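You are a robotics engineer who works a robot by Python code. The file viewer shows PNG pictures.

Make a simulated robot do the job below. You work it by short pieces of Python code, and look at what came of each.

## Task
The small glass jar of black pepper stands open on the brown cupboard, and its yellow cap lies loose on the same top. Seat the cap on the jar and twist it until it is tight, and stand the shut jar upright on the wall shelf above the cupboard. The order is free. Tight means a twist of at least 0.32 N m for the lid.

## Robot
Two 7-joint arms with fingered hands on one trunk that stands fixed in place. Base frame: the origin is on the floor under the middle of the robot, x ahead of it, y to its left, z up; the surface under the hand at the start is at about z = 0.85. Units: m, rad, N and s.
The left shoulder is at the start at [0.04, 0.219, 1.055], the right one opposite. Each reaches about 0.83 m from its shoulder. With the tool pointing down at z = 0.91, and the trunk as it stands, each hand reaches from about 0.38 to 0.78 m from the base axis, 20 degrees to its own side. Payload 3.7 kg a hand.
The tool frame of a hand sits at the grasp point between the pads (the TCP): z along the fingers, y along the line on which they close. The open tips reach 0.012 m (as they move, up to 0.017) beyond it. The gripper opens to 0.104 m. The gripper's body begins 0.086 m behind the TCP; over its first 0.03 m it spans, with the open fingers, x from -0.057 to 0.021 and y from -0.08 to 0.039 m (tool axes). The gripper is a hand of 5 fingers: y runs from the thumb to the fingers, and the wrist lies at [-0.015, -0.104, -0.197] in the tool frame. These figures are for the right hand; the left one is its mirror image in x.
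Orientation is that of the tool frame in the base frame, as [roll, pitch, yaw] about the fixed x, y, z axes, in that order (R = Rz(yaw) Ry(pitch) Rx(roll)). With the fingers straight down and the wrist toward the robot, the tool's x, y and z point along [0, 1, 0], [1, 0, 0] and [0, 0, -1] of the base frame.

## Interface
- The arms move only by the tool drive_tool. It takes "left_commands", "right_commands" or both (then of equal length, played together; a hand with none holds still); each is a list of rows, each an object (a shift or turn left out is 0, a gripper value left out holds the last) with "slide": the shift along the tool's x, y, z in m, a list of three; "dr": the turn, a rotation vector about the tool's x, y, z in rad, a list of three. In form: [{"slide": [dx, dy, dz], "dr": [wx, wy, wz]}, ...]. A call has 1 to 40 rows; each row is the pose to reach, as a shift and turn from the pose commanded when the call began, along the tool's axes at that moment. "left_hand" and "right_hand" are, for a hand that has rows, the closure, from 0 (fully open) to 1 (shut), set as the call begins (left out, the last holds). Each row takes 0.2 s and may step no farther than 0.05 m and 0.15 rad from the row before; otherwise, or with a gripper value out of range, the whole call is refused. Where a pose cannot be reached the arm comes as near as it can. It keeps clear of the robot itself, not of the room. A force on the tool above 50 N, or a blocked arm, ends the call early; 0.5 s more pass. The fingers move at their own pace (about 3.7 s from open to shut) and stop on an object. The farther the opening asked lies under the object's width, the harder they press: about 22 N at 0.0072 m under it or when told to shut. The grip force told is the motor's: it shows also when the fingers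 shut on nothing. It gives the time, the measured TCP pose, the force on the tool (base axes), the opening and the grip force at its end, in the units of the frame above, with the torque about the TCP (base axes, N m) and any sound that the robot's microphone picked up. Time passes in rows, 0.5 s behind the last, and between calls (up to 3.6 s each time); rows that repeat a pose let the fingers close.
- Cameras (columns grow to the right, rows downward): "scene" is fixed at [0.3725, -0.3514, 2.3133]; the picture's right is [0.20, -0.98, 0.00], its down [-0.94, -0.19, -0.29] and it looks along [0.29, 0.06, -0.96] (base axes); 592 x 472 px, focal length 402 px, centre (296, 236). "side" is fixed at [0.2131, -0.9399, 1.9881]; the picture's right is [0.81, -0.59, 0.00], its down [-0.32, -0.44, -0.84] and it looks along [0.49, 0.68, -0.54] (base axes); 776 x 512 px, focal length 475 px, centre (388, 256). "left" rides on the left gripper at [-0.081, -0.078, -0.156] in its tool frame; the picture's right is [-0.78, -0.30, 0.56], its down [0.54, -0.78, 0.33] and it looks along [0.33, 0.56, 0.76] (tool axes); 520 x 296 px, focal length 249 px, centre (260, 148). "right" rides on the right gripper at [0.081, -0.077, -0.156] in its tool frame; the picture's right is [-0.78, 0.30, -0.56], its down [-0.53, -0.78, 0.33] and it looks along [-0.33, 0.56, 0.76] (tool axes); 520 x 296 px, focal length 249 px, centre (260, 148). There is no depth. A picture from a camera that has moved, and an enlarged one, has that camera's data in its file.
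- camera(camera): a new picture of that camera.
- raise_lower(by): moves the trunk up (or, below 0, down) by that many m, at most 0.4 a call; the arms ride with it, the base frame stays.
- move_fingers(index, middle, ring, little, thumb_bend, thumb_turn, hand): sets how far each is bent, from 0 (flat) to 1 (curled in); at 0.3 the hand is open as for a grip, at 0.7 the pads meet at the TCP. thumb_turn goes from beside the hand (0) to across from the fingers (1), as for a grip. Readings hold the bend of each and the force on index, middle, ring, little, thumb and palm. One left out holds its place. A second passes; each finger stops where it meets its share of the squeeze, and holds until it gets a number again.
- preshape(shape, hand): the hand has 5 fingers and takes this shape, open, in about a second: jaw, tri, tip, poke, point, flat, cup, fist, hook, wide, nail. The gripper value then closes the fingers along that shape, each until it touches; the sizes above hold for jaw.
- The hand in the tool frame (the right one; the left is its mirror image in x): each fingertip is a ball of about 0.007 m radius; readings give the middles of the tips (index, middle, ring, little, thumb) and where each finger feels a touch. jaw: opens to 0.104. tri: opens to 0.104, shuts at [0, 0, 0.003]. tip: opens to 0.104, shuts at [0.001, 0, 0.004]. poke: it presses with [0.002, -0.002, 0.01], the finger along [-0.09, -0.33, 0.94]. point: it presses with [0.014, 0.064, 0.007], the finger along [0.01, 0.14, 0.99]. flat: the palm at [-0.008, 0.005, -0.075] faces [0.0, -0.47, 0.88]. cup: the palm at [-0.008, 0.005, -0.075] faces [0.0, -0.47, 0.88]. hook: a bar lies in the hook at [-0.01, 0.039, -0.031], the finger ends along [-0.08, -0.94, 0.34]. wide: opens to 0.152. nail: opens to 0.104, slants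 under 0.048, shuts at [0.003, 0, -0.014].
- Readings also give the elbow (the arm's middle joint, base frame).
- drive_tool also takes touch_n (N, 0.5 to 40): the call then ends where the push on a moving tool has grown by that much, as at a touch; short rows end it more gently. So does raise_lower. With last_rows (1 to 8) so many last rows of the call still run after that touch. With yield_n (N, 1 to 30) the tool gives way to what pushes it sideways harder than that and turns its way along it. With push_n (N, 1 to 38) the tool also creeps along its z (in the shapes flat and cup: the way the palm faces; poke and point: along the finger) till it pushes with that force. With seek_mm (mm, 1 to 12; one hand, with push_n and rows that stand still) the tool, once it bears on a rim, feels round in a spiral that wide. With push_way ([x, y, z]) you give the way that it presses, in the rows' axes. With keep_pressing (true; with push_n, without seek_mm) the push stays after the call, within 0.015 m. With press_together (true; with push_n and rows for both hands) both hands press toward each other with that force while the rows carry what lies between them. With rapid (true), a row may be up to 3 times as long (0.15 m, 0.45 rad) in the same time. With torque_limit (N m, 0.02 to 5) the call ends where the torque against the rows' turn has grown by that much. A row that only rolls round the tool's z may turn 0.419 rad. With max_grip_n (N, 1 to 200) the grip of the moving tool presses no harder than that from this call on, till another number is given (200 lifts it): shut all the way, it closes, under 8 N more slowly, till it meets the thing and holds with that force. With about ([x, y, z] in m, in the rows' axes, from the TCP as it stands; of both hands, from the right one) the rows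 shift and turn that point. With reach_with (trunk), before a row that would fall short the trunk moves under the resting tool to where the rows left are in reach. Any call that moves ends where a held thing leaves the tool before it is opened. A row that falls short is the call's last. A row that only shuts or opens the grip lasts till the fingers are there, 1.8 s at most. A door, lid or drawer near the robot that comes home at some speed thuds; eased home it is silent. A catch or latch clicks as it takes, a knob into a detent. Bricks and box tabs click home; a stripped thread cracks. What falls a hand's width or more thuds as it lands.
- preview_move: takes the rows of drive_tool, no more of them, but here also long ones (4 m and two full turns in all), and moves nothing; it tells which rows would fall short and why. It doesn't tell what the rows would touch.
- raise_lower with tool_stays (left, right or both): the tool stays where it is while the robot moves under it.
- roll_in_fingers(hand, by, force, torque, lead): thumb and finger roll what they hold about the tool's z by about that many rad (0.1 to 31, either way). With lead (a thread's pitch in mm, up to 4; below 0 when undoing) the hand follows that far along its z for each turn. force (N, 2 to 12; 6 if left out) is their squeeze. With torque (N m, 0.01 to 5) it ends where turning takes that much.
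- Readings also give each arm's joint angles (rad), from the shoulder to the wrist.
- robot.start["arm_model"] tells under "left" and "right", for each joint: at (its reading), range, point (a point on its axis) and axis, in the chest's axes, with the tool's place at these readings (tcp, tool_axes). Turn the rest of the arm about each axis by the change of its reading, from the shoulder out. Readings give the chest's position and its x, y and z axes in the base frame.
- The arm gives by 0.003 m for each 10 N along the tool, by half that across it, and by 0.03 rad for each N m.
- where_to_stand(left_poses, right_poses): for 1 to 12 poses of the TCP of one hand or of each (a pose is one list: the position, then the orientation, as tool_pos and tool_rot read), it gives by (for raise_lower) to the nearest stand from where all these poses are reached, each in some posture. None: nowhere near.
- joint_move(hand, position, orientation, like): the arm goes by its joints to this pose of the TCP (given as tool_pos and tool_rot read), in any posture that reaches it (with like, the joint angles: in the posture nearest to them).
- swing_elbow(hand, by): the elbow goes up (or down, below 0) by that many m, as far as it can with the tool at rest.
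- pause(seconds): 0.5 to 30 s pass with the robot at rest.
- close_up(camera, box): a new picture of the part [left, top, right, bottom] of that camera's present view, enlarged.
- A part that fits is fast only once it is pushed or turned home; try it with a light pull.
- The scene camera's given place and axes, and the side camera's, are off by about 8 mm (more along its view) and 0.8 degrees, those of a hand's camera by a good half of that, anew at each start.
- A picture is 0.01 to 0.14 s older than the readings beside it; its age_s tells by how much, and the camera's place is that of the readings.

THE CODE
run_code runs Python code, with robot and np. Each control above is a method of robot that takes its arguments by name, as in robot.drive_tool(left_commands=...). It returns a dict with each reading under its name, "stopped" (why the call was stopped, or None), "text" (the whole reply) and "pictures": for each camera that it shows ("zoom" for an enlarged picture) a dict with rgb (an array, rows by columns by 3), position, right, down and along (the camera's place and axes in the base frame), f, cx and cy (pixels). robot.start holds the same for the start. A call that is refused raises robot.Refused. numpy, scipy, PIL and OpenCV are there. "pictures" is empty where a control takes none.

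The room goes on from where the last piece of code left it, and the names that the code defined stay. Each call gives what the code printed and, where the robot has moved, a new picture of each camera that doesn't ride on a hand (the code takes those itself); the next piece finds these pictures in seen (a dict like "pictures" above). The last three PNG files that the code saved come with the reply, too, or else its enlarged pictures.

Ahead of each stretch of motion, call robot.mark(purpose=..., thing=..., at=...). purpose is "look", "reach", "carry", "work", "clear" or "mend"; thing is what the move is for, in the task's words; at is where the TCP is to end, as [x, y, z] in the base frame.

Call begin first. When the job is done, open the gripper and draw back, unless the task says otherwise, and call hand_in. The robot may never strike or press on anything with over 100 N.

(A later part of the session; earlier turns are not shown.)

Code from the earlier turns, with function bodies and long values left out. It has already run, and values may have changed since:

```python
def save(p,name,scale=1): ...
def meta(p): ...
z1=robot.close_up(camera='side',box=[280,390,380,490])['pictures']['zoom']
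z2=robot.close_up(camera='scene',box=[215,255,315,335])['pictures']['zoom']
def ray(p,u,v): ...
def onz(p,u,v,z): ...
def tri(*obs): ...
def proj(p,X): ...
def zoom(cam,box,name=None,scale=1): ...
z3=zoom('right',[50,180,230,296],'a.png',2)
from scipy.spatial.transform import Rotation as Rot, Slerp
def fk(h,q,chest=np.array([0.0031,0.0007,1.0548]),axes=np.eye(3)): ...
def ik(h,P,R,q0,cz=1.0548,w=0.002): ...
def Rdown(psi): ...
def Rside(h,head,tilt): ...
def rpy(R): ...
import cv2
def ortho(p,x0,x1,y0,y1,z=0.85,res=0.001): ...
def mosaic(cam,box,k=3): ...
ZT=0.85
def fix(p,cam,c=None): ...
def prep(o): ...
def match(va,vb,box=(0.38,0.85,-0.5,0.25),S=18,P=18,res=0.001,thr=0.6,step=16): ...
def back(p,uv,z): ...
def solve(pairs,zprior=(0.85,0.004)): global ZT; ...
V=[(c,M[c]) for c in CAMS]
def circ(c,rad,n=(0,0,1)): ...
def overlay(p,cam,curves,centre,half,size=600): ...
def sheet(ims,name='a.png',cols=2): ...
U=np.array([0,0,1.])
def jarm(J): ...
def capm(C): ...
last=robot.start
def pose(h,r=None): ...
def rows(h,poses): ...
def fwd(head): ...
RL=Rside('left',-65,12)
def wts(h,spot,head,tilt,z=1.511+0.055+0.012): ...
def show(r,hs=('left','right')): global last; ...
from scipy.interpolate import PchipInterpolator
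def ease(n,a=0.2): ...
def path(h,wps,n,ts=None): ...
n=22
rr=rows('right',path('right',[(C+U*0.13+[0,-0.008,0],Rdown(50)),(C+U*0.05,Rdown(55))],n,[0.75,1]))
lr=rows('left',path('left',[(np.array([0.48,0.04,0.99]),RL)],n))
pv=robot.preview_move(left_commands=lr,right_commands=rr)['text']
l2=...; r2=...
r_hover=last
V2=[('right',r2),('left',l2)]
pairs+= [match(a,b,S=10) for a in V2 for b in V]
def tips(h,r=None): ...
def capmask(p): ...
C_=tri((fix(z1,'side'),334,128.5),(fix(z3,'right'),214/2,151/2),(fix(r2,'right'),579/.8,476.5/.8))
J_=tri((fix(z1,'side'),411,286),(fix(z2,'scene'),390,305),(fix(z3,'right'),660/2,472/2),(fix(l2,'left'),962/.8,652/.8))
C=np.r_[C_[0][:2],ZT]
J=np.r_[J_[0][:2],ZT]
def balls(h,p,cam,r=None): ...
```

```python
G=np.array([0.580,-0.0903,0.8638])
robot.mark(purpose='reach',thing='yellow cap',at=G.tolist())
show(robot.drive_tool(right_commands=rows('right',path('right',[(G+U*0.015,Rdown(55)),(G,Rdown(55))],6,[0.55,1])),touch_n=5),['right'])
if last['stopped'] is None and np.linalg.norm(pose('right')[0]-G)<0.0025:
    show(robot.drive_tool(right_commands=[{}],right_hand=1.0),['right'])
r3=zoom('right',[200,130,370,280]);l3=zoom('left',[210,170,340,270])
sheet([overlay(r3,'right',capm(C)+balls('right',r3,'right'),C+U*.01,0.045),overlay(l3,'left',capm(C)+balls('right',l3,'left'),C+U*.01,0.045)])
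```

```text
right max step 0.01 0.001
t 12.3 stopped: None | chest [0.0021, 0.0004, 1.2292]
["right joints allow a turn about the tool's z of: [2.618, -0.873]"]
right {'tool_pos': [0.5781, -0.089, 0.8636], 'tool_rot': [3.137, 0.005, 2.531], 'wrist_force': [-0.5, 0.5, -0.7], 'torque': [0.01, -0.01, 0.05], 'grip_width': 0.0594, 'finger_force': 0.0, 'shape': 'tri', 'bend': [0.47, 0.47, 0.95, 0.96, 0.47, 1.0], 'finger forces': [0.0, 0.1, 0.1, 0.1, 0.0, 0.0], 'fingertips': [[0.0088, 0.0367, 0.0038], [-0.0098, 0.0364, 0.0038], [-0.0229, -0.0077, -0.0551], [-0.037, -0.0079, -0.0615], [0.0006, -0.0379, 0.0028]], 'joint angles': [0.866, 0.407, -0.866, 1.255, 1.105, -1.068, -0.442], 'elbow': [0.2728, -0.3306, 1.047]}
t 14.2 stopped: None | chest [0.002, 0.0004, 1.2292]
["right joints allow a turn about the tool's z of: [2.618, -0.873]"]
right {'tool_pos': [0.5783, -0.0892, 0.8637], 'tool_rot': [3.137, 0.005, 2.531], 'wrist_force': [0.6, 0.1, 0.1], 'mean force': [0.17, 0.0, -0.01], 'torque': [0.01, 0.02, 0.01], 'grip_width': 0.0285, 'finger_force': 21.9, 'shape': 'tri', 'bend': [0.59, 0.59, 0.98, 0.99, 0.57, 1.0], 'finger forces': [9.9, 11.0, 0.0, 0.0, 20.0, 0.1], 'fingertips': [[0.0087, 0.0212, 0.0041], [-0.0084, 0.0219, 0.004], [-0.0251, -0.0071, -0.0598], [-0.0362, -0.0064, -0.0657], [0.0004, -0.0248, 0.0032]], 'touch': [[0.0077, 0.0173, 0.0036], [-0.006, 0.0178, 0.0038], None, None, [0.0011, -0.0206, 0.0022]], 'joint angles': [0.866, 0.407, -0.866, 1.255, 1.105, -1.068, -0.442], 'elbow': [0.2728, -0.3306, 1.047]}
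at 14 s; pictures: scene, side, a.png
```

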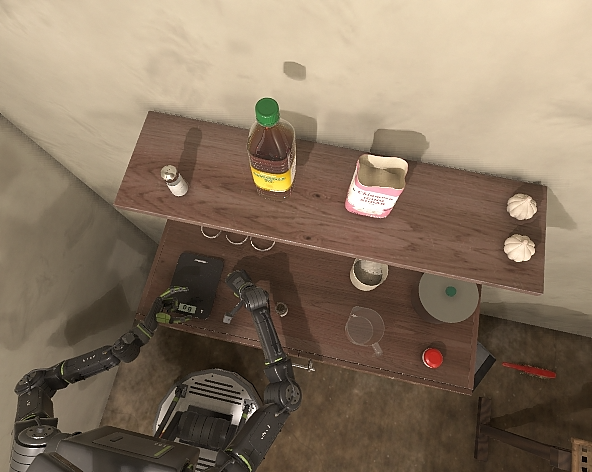

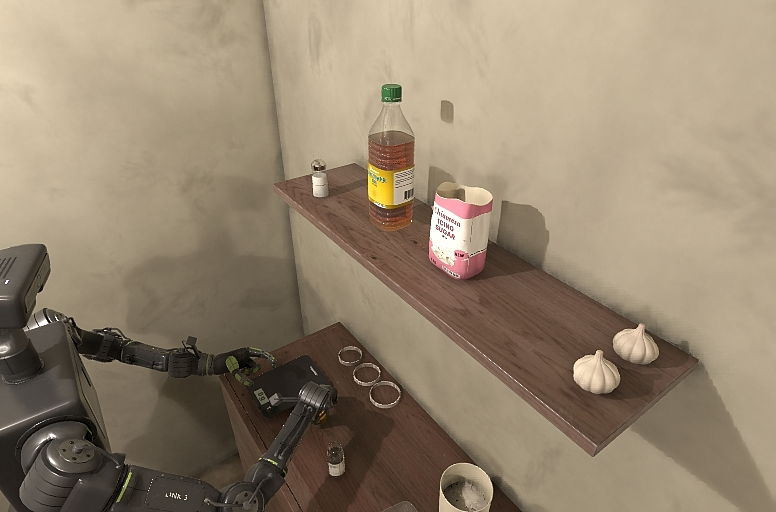

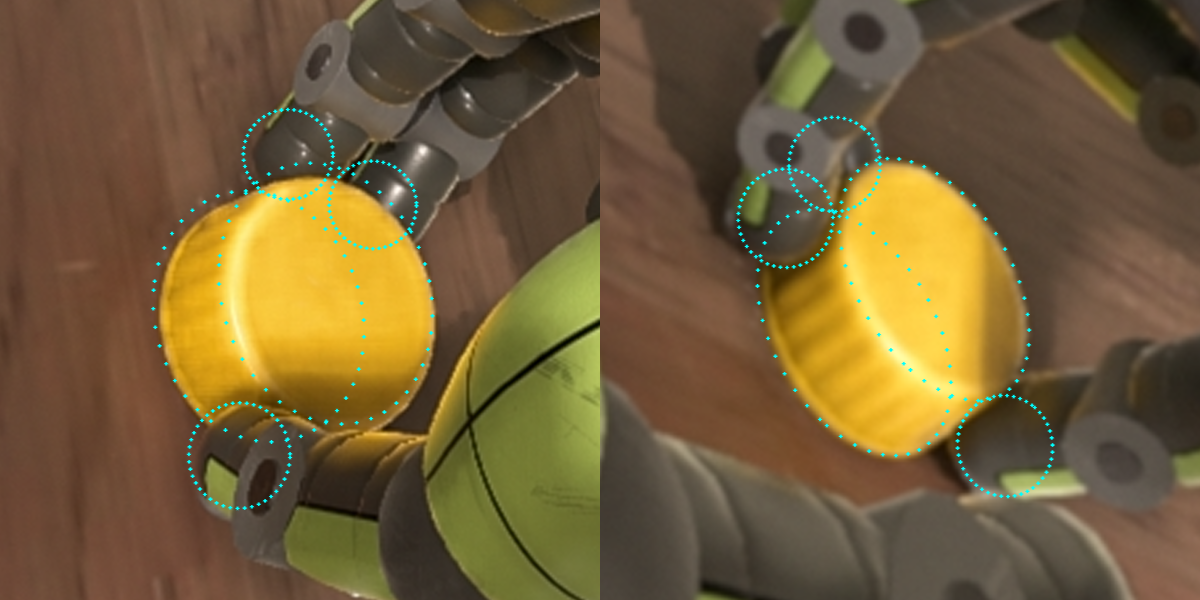

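```python
def adv(PR,row): return PR[0]+PR[1]@np.array(row.get('slide',[0,0,0])),PR[1]@Rot.from_rotvec(row.get('dr',[0,0,0])).as_matrix()
CMD={'left':adv(pose('left',robot.start),lr[-1]),'right':adv(pose('right',robot.start),rr[-1])}
Ph,Rh=pose('right',r_hover)
CMD['right']=adv(CMD['right'],{'slide':Rh.T@(G-Ph),'dr':Rot.from_matrix(Rh.T@Rdown(55)).as_rotvec()})
def cmp():
    for h in CMD: print(h,'meas-cmd',pose(h)[0]-CMD[h][0],Rot.from_matrix(pose(h)[1]@CMD[h][1].T).as_rotvec())
cmp()
def rows(h,poses):
    P0,R0=CMD[h]
    return [{'slide':(R0.T@(np.array(P)-P0)).tolist(),'dr':Rot.from_matrix(R0.T@R).as_rotvec().tolist()} for P,R in poses]
def drive(**k):
    r=robot.drive_tool(**k);hs=[h for h in CMD if h+'_commands' in k];show(r,hs)
    for h in hs:
        CMD[h]=adv(CMD[h],k[h+'_commands'][-1]) if r['stopped'] is None and 'push_n' not in k else pose(h)
    return r
r_grip=last
PL=J-0.002*fwd(-65)+U*0.057
H=np.r_[J[:2],0.980]
n=26
Rw=path('right',[(G+U*0.07+[0,-0.005,0],Rdown(65)),(np.r_[(G[:2]+J[:2])/2,0.998],Rdown(100)),(H+U*0.015,Rdown(140)),(H,Rdown(150))],n,[0.2,0.48,0.8,1])
Lw=path('left',[(np.array([0.48,0.0,0.975]),RL),(PL-0.075*fwd(-65)+U*0.012,RL),(PL,RL)],n,[0.25,0.72,1])
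rr,lr=rows('right',Rw),rows('left',Lw)
pv=robot.preview_move(left_commands=lr,right_commands=rr)['text'];print(pv)
def blobs(h,P,R):
    s=1 if h=='right' else -1
    B=[((0,.045,0),.02),((0,-.045,0),.012),((-.015,.05,-.04),.04),((-.017,.01,-.085),.045),((0,-.045,-.07),.025),((-.015,-.05,-.13),.042),((-.015,-.104,-.197),.06),((.085,-.083,-.165),.03)]
    return [(P+R@(np.array(c)*[s,1,1]),rad) for c,rad in B]
def gap(a,b): return min(np.linalg.norm(p-q)-r1-r2 for p,r1 in blobs('left',*a) for q,r2 in blobs('right',*b))
print([round(gap(a,b),3) for a,b in zip(Lw,Rw)])
```

```text
left meas-cmd [-0.001   0.0004 -0.0014] [-0.0005  0.002  -0.0015]
right meas-cmd [-0.0021  0.001   0.0007] [ 0.0025 -0.0034 -0.0004]
right max step 0.021 0.105
left max step 0.024 0.0
every row is in reach
left fingertips at the last pose, as now bent (base frame): [[0.579, -0.241, 0.915], [0.577, -0.238, 0.897], [0.504, -0.205, 0.894], [0.499, -0.197, 0.884], [0.495, -0.277, 0.906]]
right fingertips at the last pose, as now bent (base frame): [[0.514, -0.255, 0.977], [0.522, -0.239, 0.977], [0.556, -0.239, 1.041], [0.561, -0.23, 1.047], [0.559, -0.27, 0.978]]
[np.float64(0.096), np.float64(0.098), np.float64(0.102), np.float64(0.094), np.float64(0.084), np.float64(0.074), np.float64(0.065), np.float64(0.058), np.float64(0.053), np.float64(0.052), np.float64(0.048), np.float64(0.045), np.float64(0.041), np.float64(0.04), np.float64(0.043), np.float64(0.048), np.float64(0.053), np.float64(0.058), np.float64(0.055), np.float64(0.054), np.float64(0.048), np.float64(0.04), np.float64(0.033), np.float64(0.029), np.float64(0.026), np.float64(0.025)]
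at 14 s; pictures: scene, side
```

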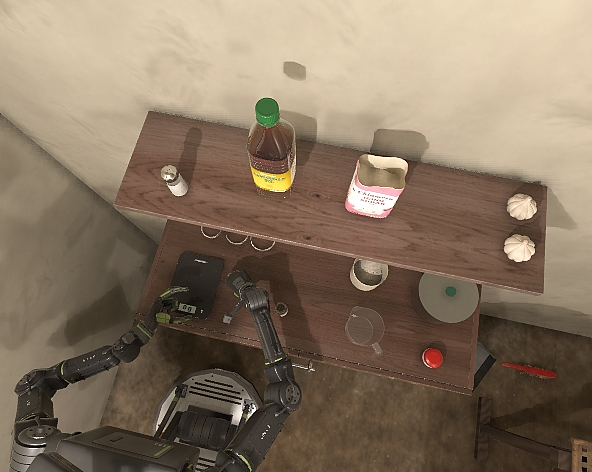

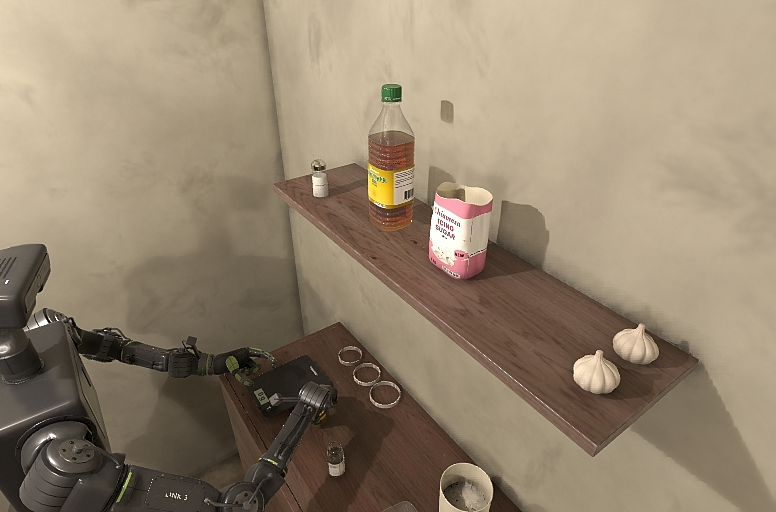

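```python
robot.mark(purpose='carry',thing='yellow cap',at=H.tolist())
drive(left_commands=lr,right_commands=rr);cmp()
def zat(cam,X,half):
    p=fix(robot.camera(camera=cam)['pictures'][cam],cam);Hh,W=p['rgb'].shape[:2]
    c=proj(p,X);h=max(half*p['f']/((X-p['position'])@p['along']),12)
    return zoom(cam,[max(0,c[0]-h),max(0,c[1]-h),min(W,c[0]+h),min(Hh,c[1]+h)])
CT=np.array([0.0003,-0.0008,0.014])
def capheld():
    P,R=pose('right');c=P+R@CT;return [circ(c,0.019,R[:,2]),circ(c-R[:,2]*0.0172,0.018,R[:,2])]
def look(curves,X,half=0.07,name='a.png'):
    Z={c:zat(c,X,half) for c in ['left','right','side','scene']}
    sheet([overlay(Z[c],c,curves,X,half) for c in Z],name);return Z
Z1=look(jarm(J)+capheld()+[tips('left')[[0,1,4]].repeat(2,0)],J+U*0.07,0.08)
```

```text
t 20.5 stopped: None | chest [0.0031, -0.0021, 1.2302]
["left joints allow a turn about the tool's z of: [0.0, -0.698]", "right joints allow a turn about the tool's z of: [5.061, -0.524]"]
left {'tool_pos': [0.5359, -0.2545, 0.9064], 'tool_rot': [-3.132, 1.361, 2.015], 'wrist_force': [-0.1, -0.2, -0.1], 'torque': [0.0, -0.01, -0.01], 'grip_width': 0.0751, 'finger_force': 0.1, 'shape': 'tri', 'bend': [0.41, 0.41, 0.95, 0.96, 0.42, 0.99], 'finger forces': [0.0, 0.0, 0.0, 0.1, 0.0, 0.0], 'fingertips': [[-0.009, 0.0451, 0.0031], [0.009, 0.0443, 0.004], [0.0247, -0.007, -0.0548], [0.0362, -0.0079, -0.062], [-0.0001, -0.0458, 0.0035]], 'joint angles': [0.646, -0.19, -1.281, 1.044, -0.888, -0.672, 3.0], 'elbow': [0.2284, 0.1422, 0.9874]}
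right {'tool_pos': [0.5373, -0.2579, 0.9803], 'tool_rot': [3.138, 0.0, -2.097], 'wrist_force': [0.6, 0.5, 0.0], 'torque': [0.0, 0.01, -0.01], 'grip_width': 0.0274, 'finger_force': 21.3, 'shape': 'tri', 'bend': [0.6, 0.59, 1.0, 1.0, 0.57, 1.0], 'finger forces': [13.2, 12.8, 0.0, 0.0, 22.0, 0.0], 'fingertips': [[0.0096, 0.0209, 0.005], [-0.0092, 0.0208, 0.0038], [-0.0249, -0.0036, -0.0666], [-0.037, -0.0051, -0.0706], [-0.0007, -0.0246, 0.0028]], 'touch': [[0.0085, 0.0172, 0.0043], [-0.007, 0.0175, 0.0039], None, None, [-0.0005, -0.0204, 0.0027]], 'joint angles': [1.463, 0.384, -1.475, 0.538, 1.901, -2.007, -2.381], 'elbow': [0.3383, -0.3163, 1.2002]}
left meas-cmd [-0.0015  0.0013 -0.0003] [-0.0005  0.002  -0.0015]
right meas-cmd [-0.0009 -0.0003  0.0003] [ 0.0018  0.0031 -0.0026]
at 21 s; pictures: scene, side, a.png
```

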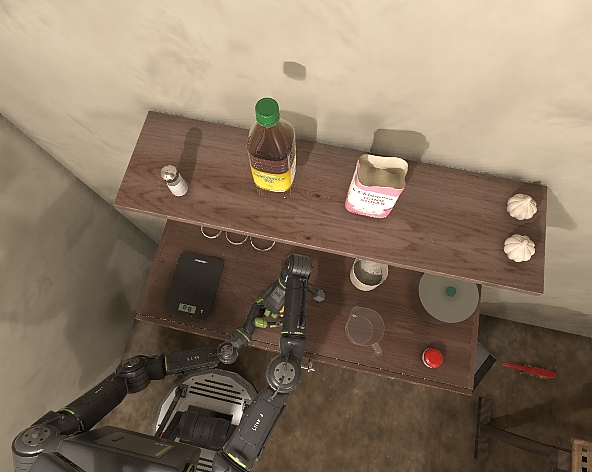

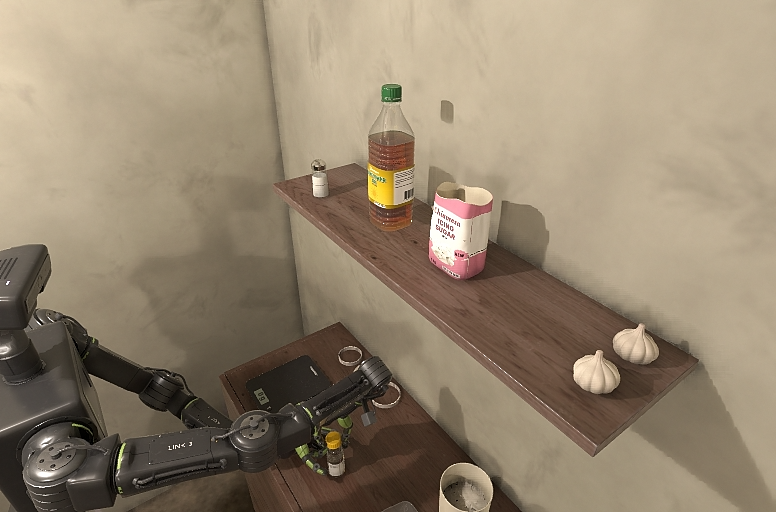

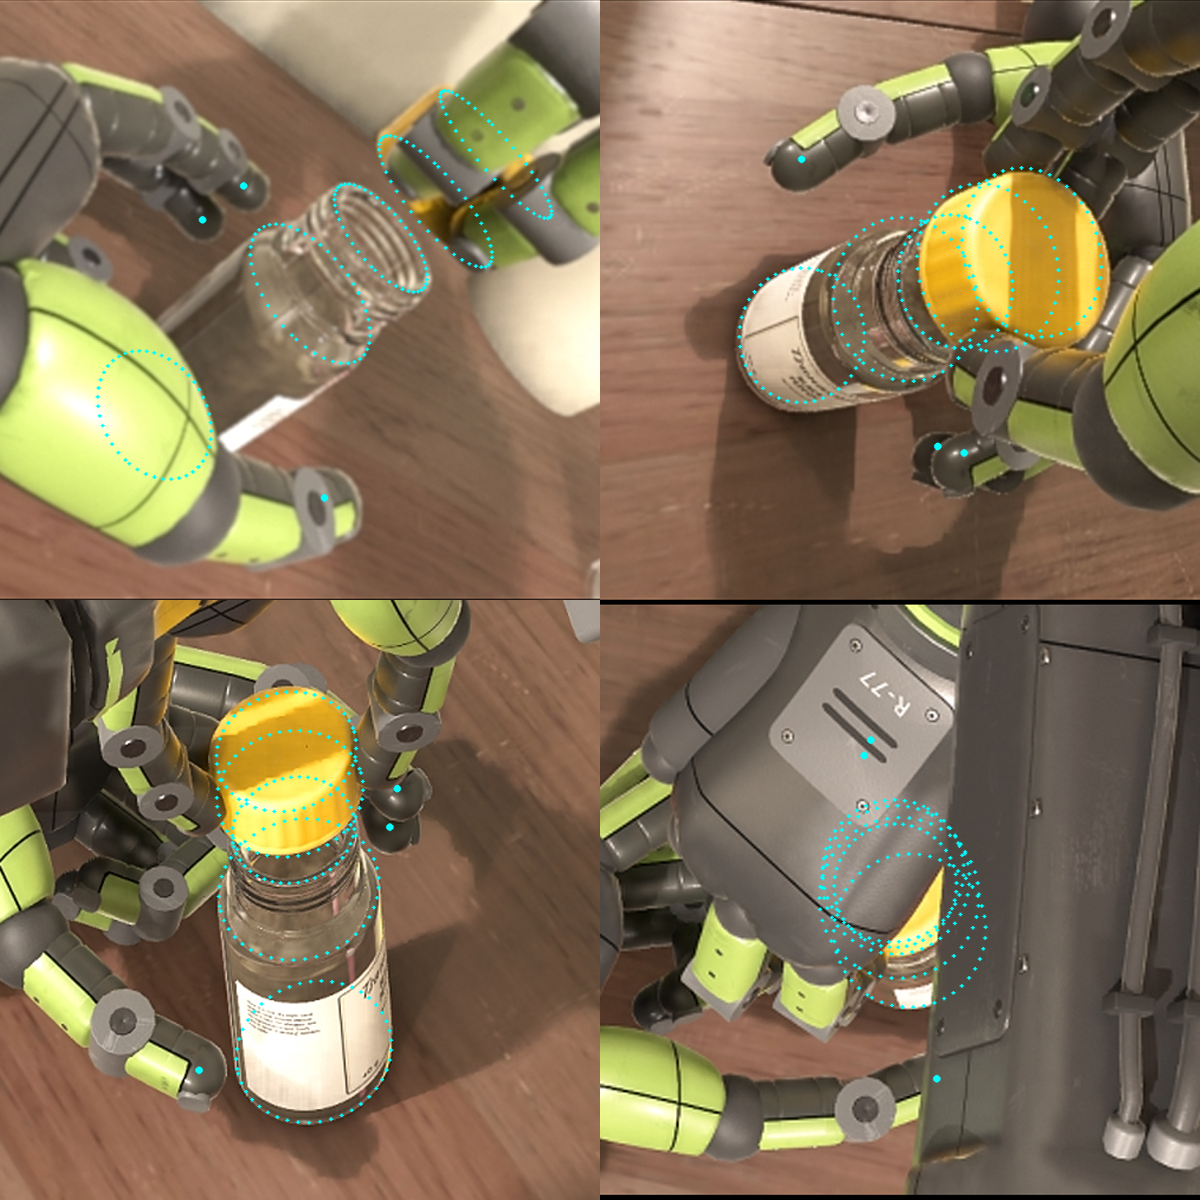

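```python
r_pre=last
PL2=PL+0.0015*fwd(-65)
robot.mark(purpose='reach',thing='pepper jar',at=PL2.tolist())
drive(left_commands=rows('left',[(PL2,RL)]*8),left_hand=1.0);cmp()
Z2=look(jarm(J)+capheld()+[tips('left')[[0,1,4]].repeat(2,0)],J+U*0.08,0.07)
```

```text
t 22.6 stopped: None | chest [0.0032, -0.0022, 1.2302]
["left joints allow a turn about the tool's z of: [0.0, -0.524]"]
left {'tool_pos': [0.5356, -0.2574, 0.9067], 'tool_rot': [-3.129, 1.357, 2.018], 'wrist_force': [0.1, -0.8, -0.3], 'mean force': [-0.02, 0.13, 0.06], 'torque': [0.02, 0.01, -0.02], 'grip_width': 0.0363, 'finger_force': 21.7, 'shape': 'tri', 'bend': [0.56, 0.56, 0.97, 0.98, 0.55, 1.0], 'finger forces': [10.1, 9.6, 0.0, 0.0, 19.0, 0.0], 'fingertips': [[-0.0074, 0.0247, 0.0037], [0.008, 0.0246, 0.0038], [0.0253, -0.0069, -0.0585], [0.0358, -0.0082, -0.0649], [-0.0005, -0.0263, 0.0039]], 'touch': [[-0.0083, 0.0213, 0.0031], [0.0082, 0.0217, 0.0033], None, None, [0.0002, -0.0212, 0.0015]], 'joint angles': [0.646, -0.195, -1.281, 1.04, -0.888, -0.672, 2.998], 'elbow': [0.2331, 0.1388, 0.9883]}
left meas-cmd [-0.0024 -0.0002  0.    ] [ 0.0028  0.0043 -0.0014]
right meas-cmd [-0.001  -0.0001  0.0007] [ 0.0018  0.0031 -0.0026]
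at 23 s; pictures: scene, side, a.png
```

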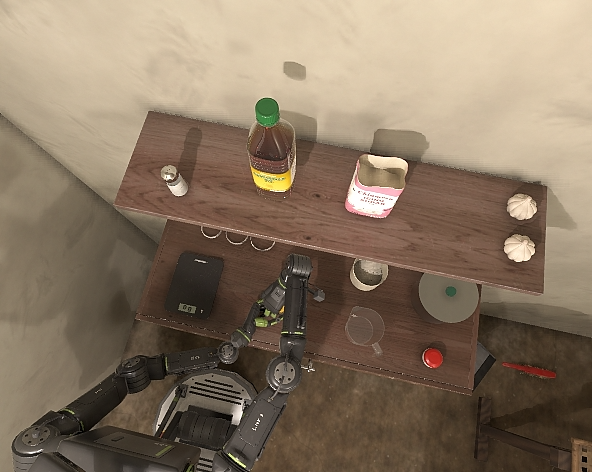

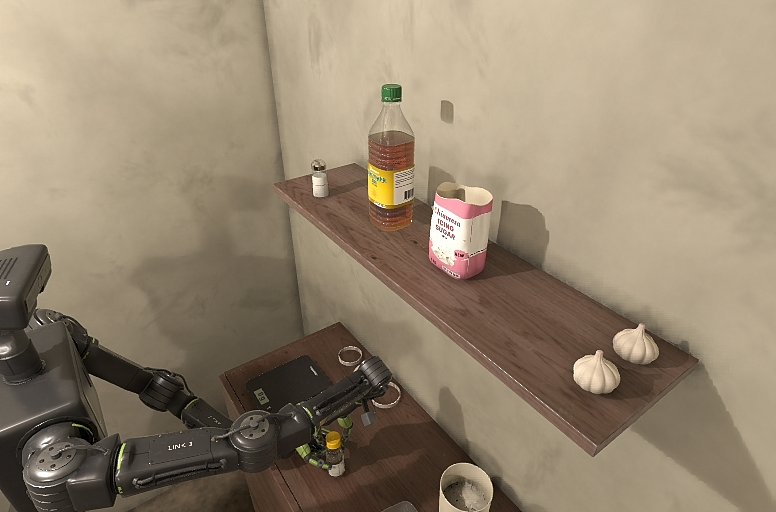

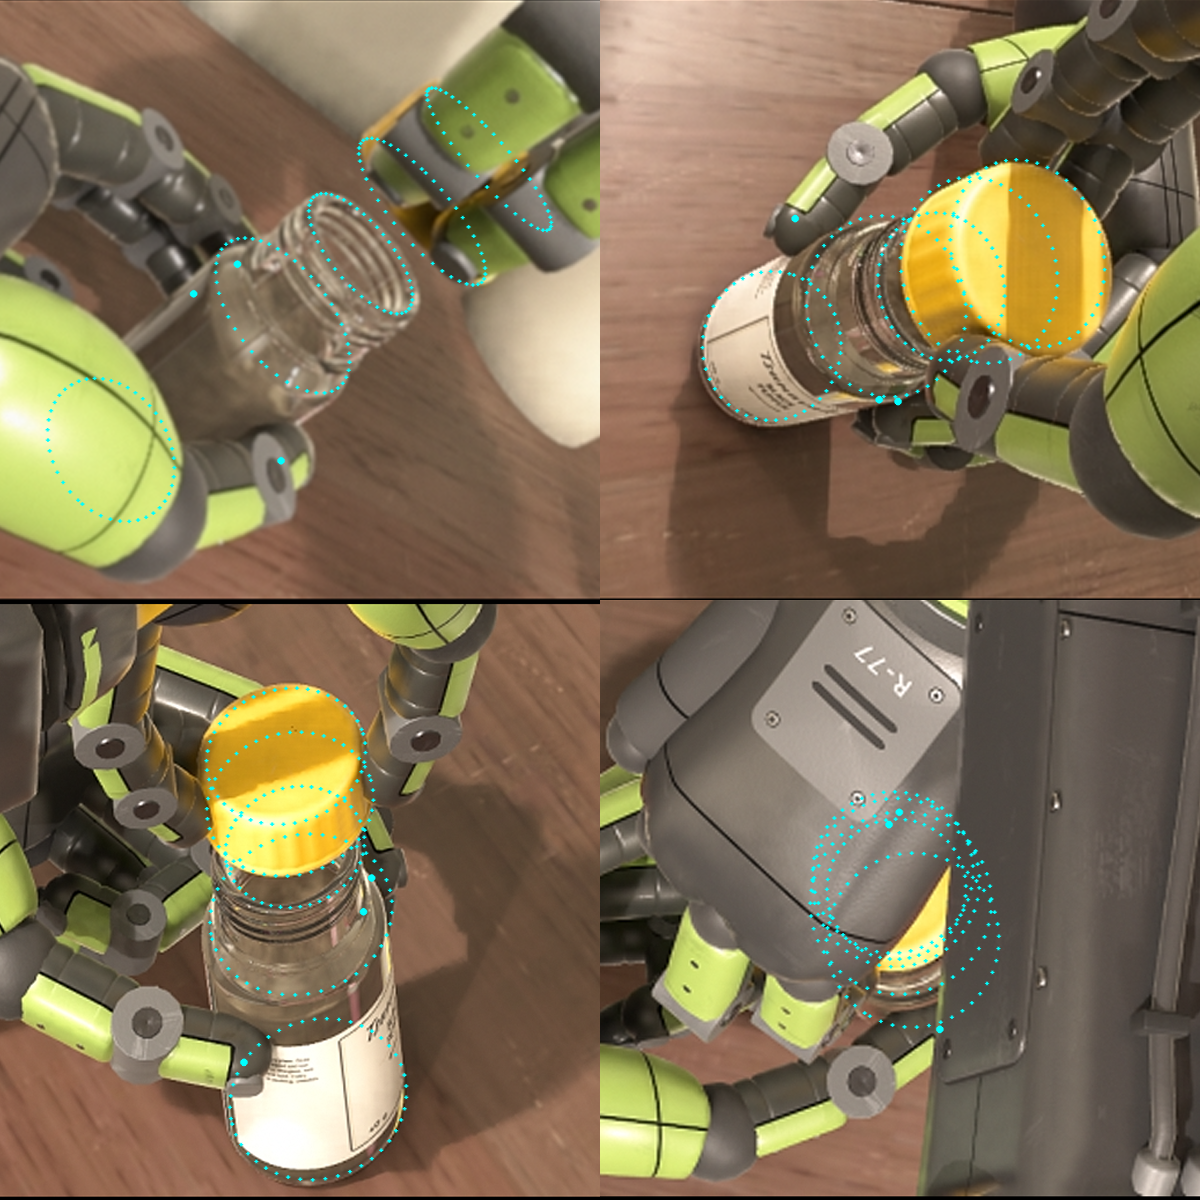

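```python
X=J+U*0.105
Z3={c:zat(c,X,0.04) for c in ['left','right','side']}
sheet([overlay(Z3[c],c,jarm(J)[1:]+capheld(),X,0.04,520) for c in Z3]+[overlay(Z3[c],c,[],X,0.04,520) for c in Z3],cols=3)
for c in Z3: print(c,fix(Z3[c],c)['right'],fix(Z3[c],c)['down'])
```

```text
left [ 0.0292 -0.7665  0.6415] [-0.6128 -0.5208 -0.5944]
right [0.1329 0.8231 0.5522] [ 0.9399  0.0721 -0.3336]
side [ 0.814  -0.5808  0.0025] [-0.3111 -0.4396 -0.8426]
at 23 s; pictures: a.png
```

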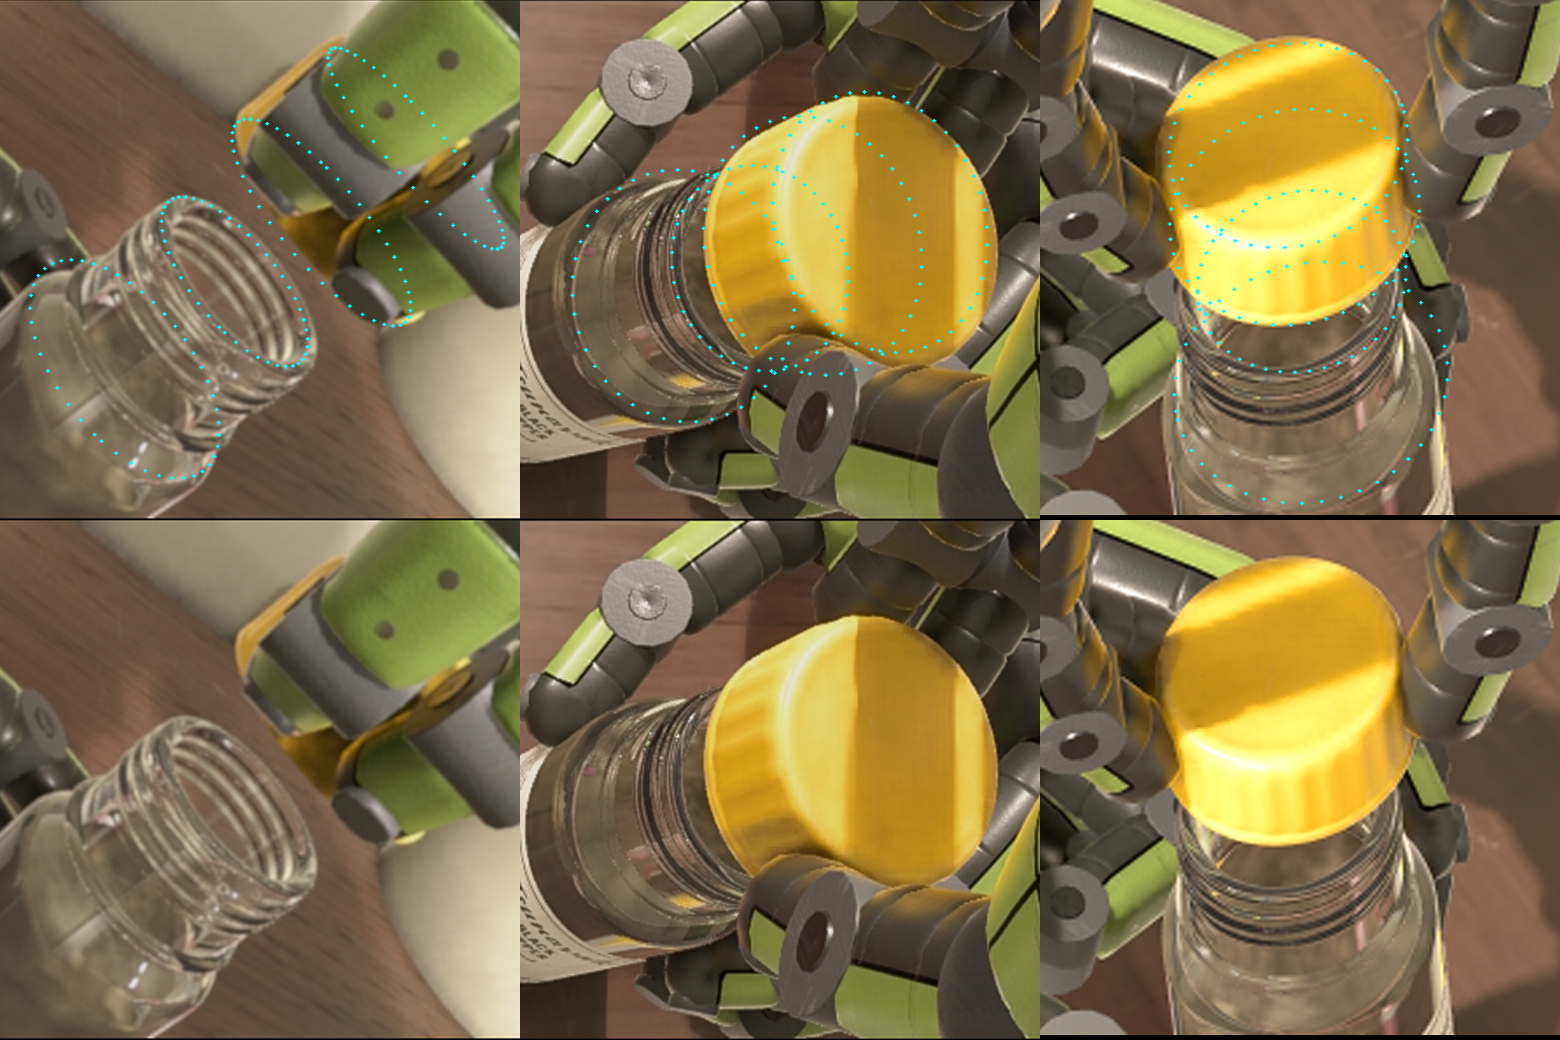

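```python
robot.mark(purpose='carry',thing='yellow cap',at=[J[0],J[1],0.952])
C0=CMD['right']
drive(right_commands=[{'slide':[0,0,d]} for d in [0.005,0.010,0.014]+list(np.arange(0.016,0.0345,0.002))],touch_n=4)
print(last['left_wrist_force'],last['left_finger forces'])
Z4=look(jarm(J)[1:]+capheld(),J+U*0.09,0.05)
```

```text
t 24.6 stopped: stopped in row 7 (right hand): the force on the tool changed by as much as was asked; the commanded pose now lies on the row's line, as far along as the tool got | chest [0.0028, -0.0019, 1.2302]
["right joints allow a turn about the tool's z of: [5.061, -0.524]", "stopped in row 7 (right hand): the force on the tool changed by as much as was asked; the commanded pose now lies on the row's line, as far along as the tool got"]
right {'tool_pos': [0.5364, -0.2565, 0.963], 'tool_rot': [3.136, 0.0, -2.095], 'wrist_force': [-0.4, -0.6, 2.4], 'torque': [-0.02, 0.03, 0.02], 'grip_width': 0.0272, 'finger_force': 22.3, 'shape': 'tri', 'bend': [0.59, 0.59, 1.0, 1.0, 0.57, 1.0], 'finger forces': [13.4, 14.7, 0.0, 0.0, 22.5, 0.1], 'fingertips': [[0.0079, 0.021, 0.0038], [-0.0092, 0.0208, 0.0038], [-0.0249, -0.0036, -0.0666], [-0.037, -0.0051, -0.0706], [0.0013, -0.0237, 0.0038]], 'touch': [[0.0076, 0.0181, 0.0041], [-0.0075, 0.0178, 0.0044], None, None, [0.0014, -0.0193, 0.0032]], 'joint angles': [1.435, 0.367, -1.471, 0.503, 1.88, -1.99, -2.41], 'elbow': [0.3405, -0.3111, 1.1921]}
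[-0.3, 0.3, 0.6] [10.4, 10.8, 0.1, 0.1, 21.1, 0.0]
at 25 s; pictures: scene, side, a.png
```

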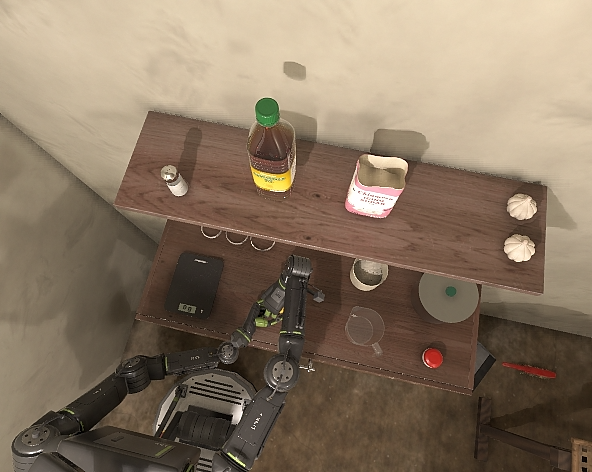

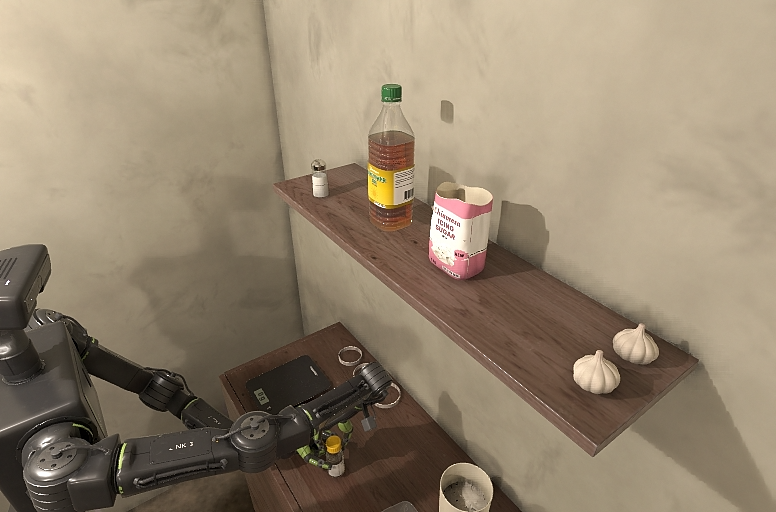

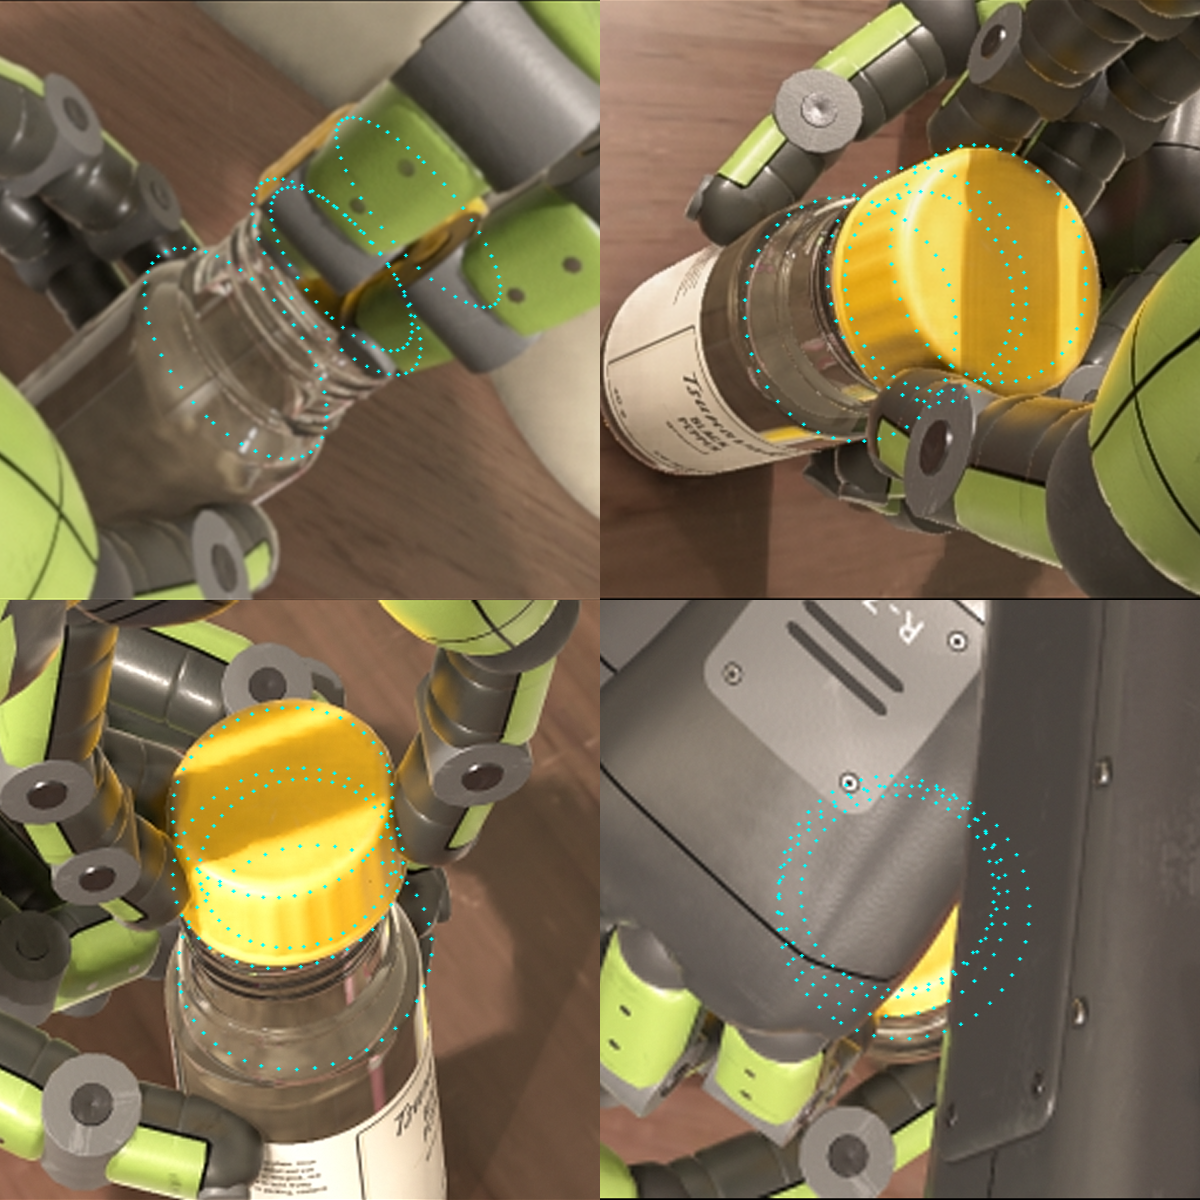

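```python
X=J+U*0.1
Z5={c:zat(c,X,0.032) for c in ['left','right','side']}
Jm=J+np.array([-0.0012,0,0])
cur=[circ(Jm+U*0.075,0.0212),circ(Jm+U*0.09,0.0165),circ(Jm+U*0.1,0.019),circ(Jm+U*0.117,0.0185)]
sheet([overlay(Z5[c],c,cur,X,0.032,520) for c in Z5]+[overlay(Z5[c],c,[],X,0.032,520) for c in Z5],cols=3)
```

```text
at 25 s; pictures: a.png
```

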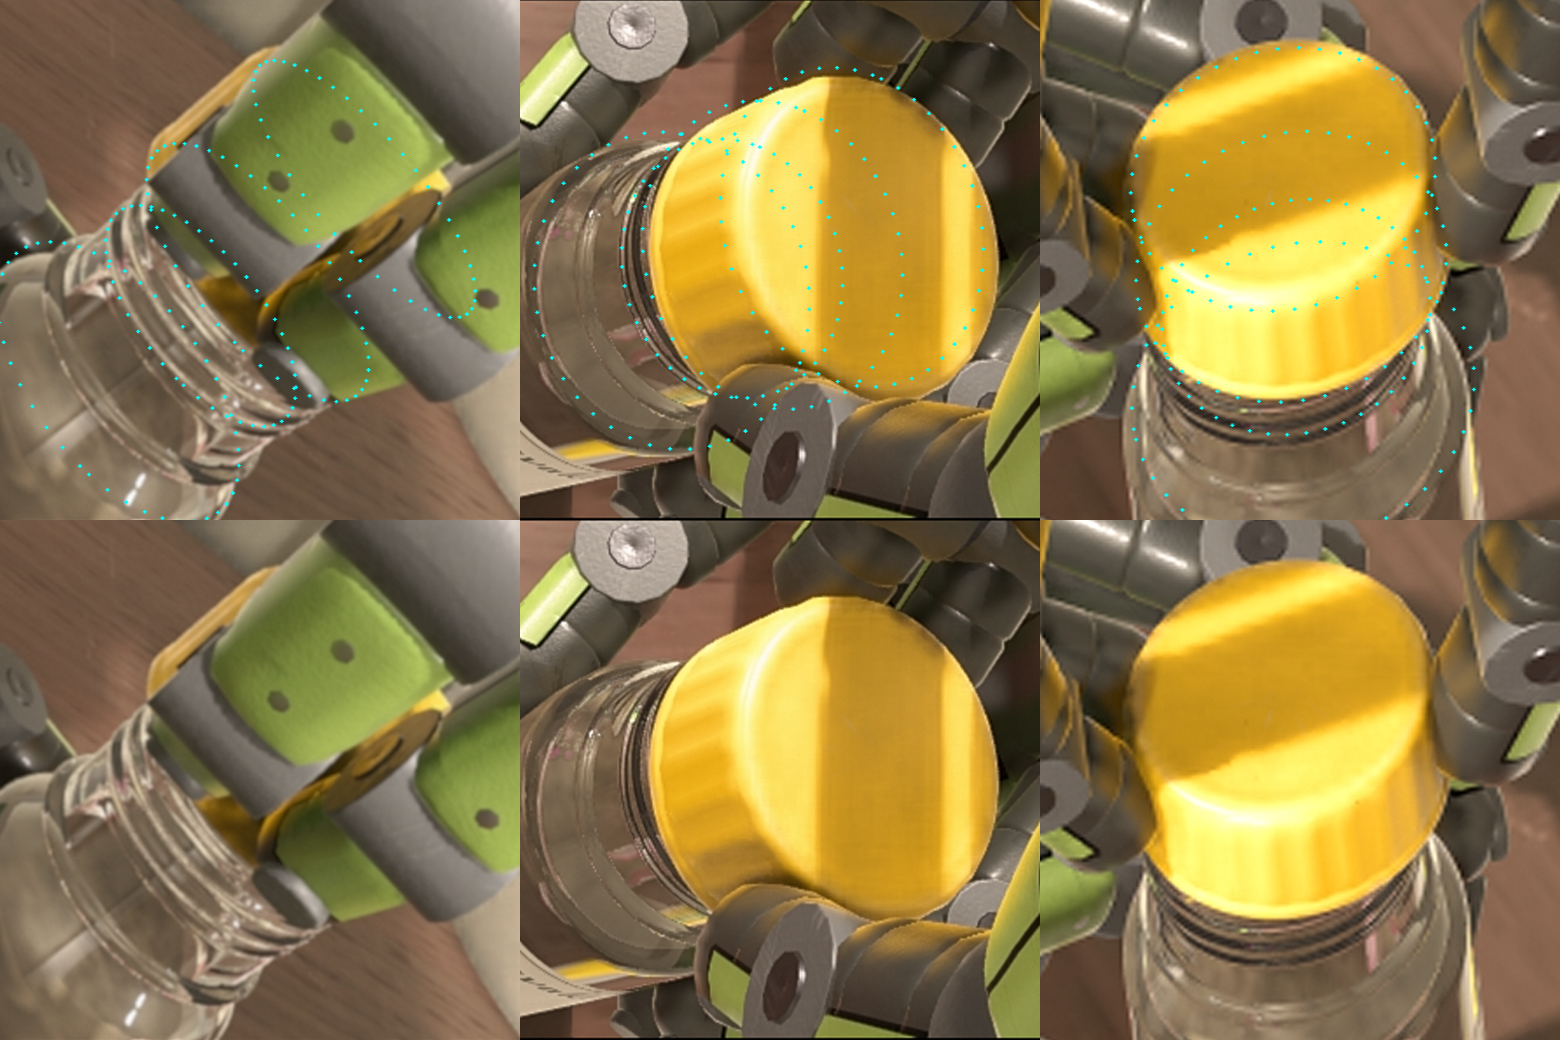

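```python
robot.mark(purpose='work',thing='yellow cap',at=[0.5358,-0.258,0.953])
d=pose('right')[1].T@np.array([-0.0007,-0.0015,0])
drive(right_commands=[{'slide':(d*min(1,(i+1)/2)).tolist()} for i in range(8)],push_n=5)
print(last['left_wrist_force'],last['left_finger forces'])
Z5={c:zat(c,X,0.032) for c in ['left','right','side']}
sheet([overlay(Z5[c],c,cur,X,0.032,520) for c in Z5],cols=3)
```

```text
t 26.5 stopped: None | chest [0.0028, -0.0018, 1.2295]
["right joints allow a turn about the tool's z of: [5.061, -0.524]"]
right {'tool_pos': [0.5354, -0.2582, 0.9635], 'tool_rot': [3.136, 0.0, -2.097], 'wrist_force': [0.5, 0.6, 2.6], 'mean force': [0.63, 0.38, 4.86], 'torque': [0.05, 0.08, -0.02], 'grip_width': 0.0272, 'finger_force': 22.3, 'shape': 'tri', 'bend': [0.59, 0.59, 1.0, 1.0, 0.57, 1.0], 'finger forces': [13.1, 14.9, 0.0, 0.1, 22.4, 0.1], 'fingertips': [[0.0079, 0.021, 0.0038], [-0.0092, 0.0208, 0.0038], [-0.0249, -0.0036, -0.0666], [-0.037, -0.0051, -0.0706], [0.0007, -0.0236, 0.003]], 'touch': [[0.0075, 0.0167, 0.0041], [-0.0067, 0.0182, 0.0036], None, None, [-0.0004, -0.0202, 0.003]], 'joint angles': [1.433, 0.374, -1.468, 0.51, 1.88, -1.99, -2.41], 'elbow': [0.3436, -0.3151, 1.1914]}
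[-0.9, -0.9, 1.9] [10.4, 10.7, 0.0, 0.0, 21.5, 0.0]
at 26 s; pictures: scene, side, a.png
```

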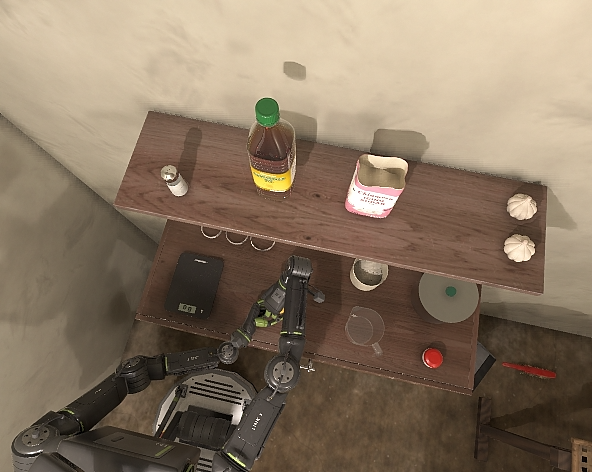

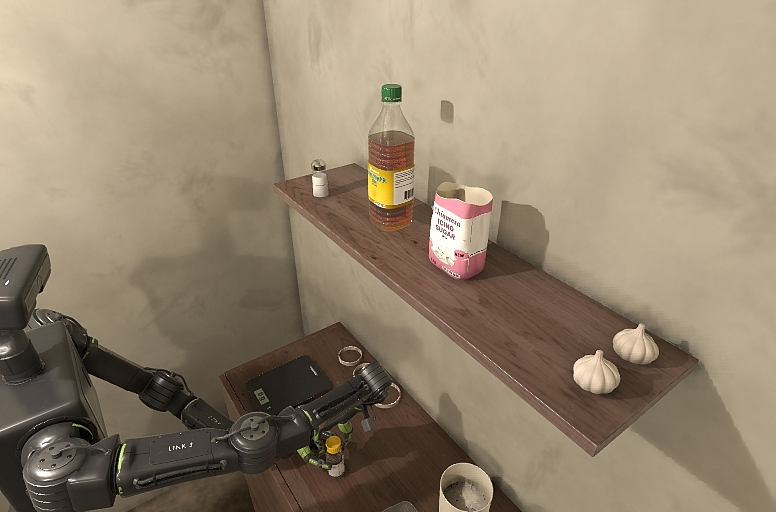

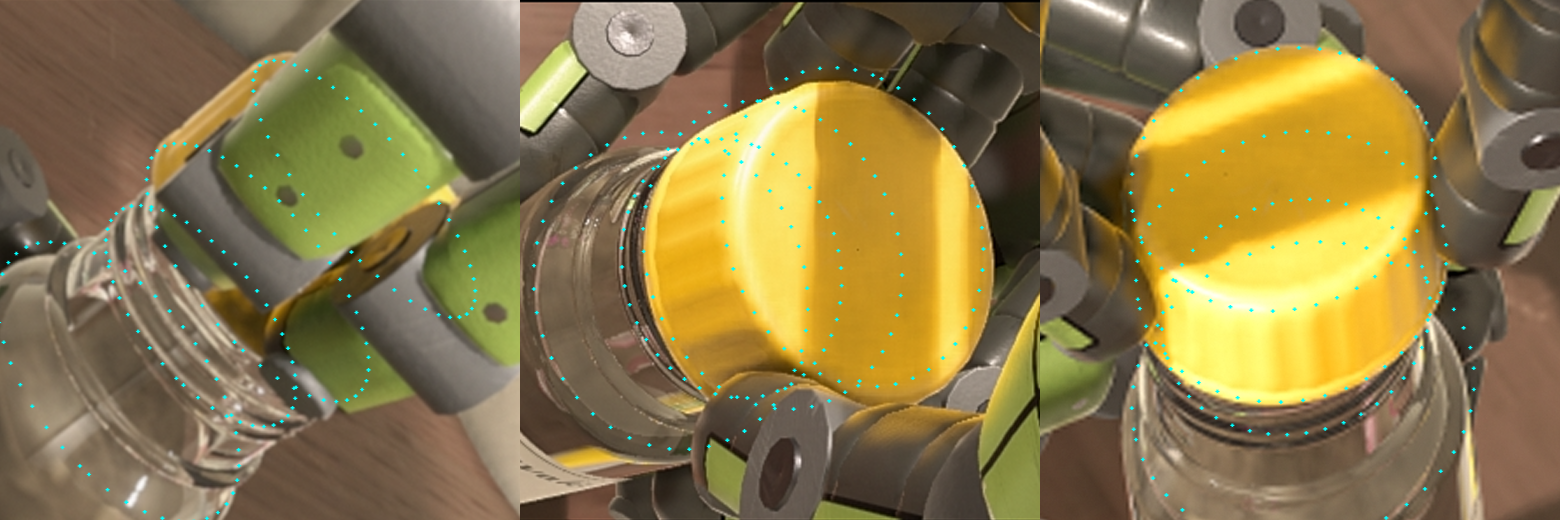

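```python
def upright(p,cam,X,hw=0.03,hh=0.035,k=12000,grid=True):
    q=fix(p,cam);a=X-q['position'];a[2]=0;a/=np.linalg.norm(a);rt=np.cross(a,U)
    s=np.arange(-hw,hw,1/k);t=np.arange(hh,-hh,-1/k);S_,T_=np.meshgrid(s,t)
    uv=proj(q,X+S_[...,None]*rt+T_[...,None]*U).astype(np.float32)-.5
    im=cv2.remap(np.asarray(p['rgb']).astype(np.uint8),uv[...,0],uv[...,1],cv2.INTER_CUBIC)
    if grid:
        for m in (-20,-15,0,15,20): im[::6,int((m*1e-3+hw)*k)]=(0,255,255)
    print(cam,'right =',rt);return im
X=Jm+U*0.095
Z6={c:zat(c,X,0.045) for c in ['left','right','side']}
sheet([upright(Z6[c],c,X,0.025,0.055,10000) for c in Z6],cols=3)
print({k:v for k,v in robot.camera(camera='right').items() if k!='pictures'})
```

```text
left right = [-0.5751 -0.8181  0.    ]
right right = [ 0.9711  0.2386 -0.    ]
side right = [ 0.9031 -0.4295  0.    ]
{'stopped': None, 'text': 'taken', 'taken': ''}
at 26 s; pictures: a.png
```

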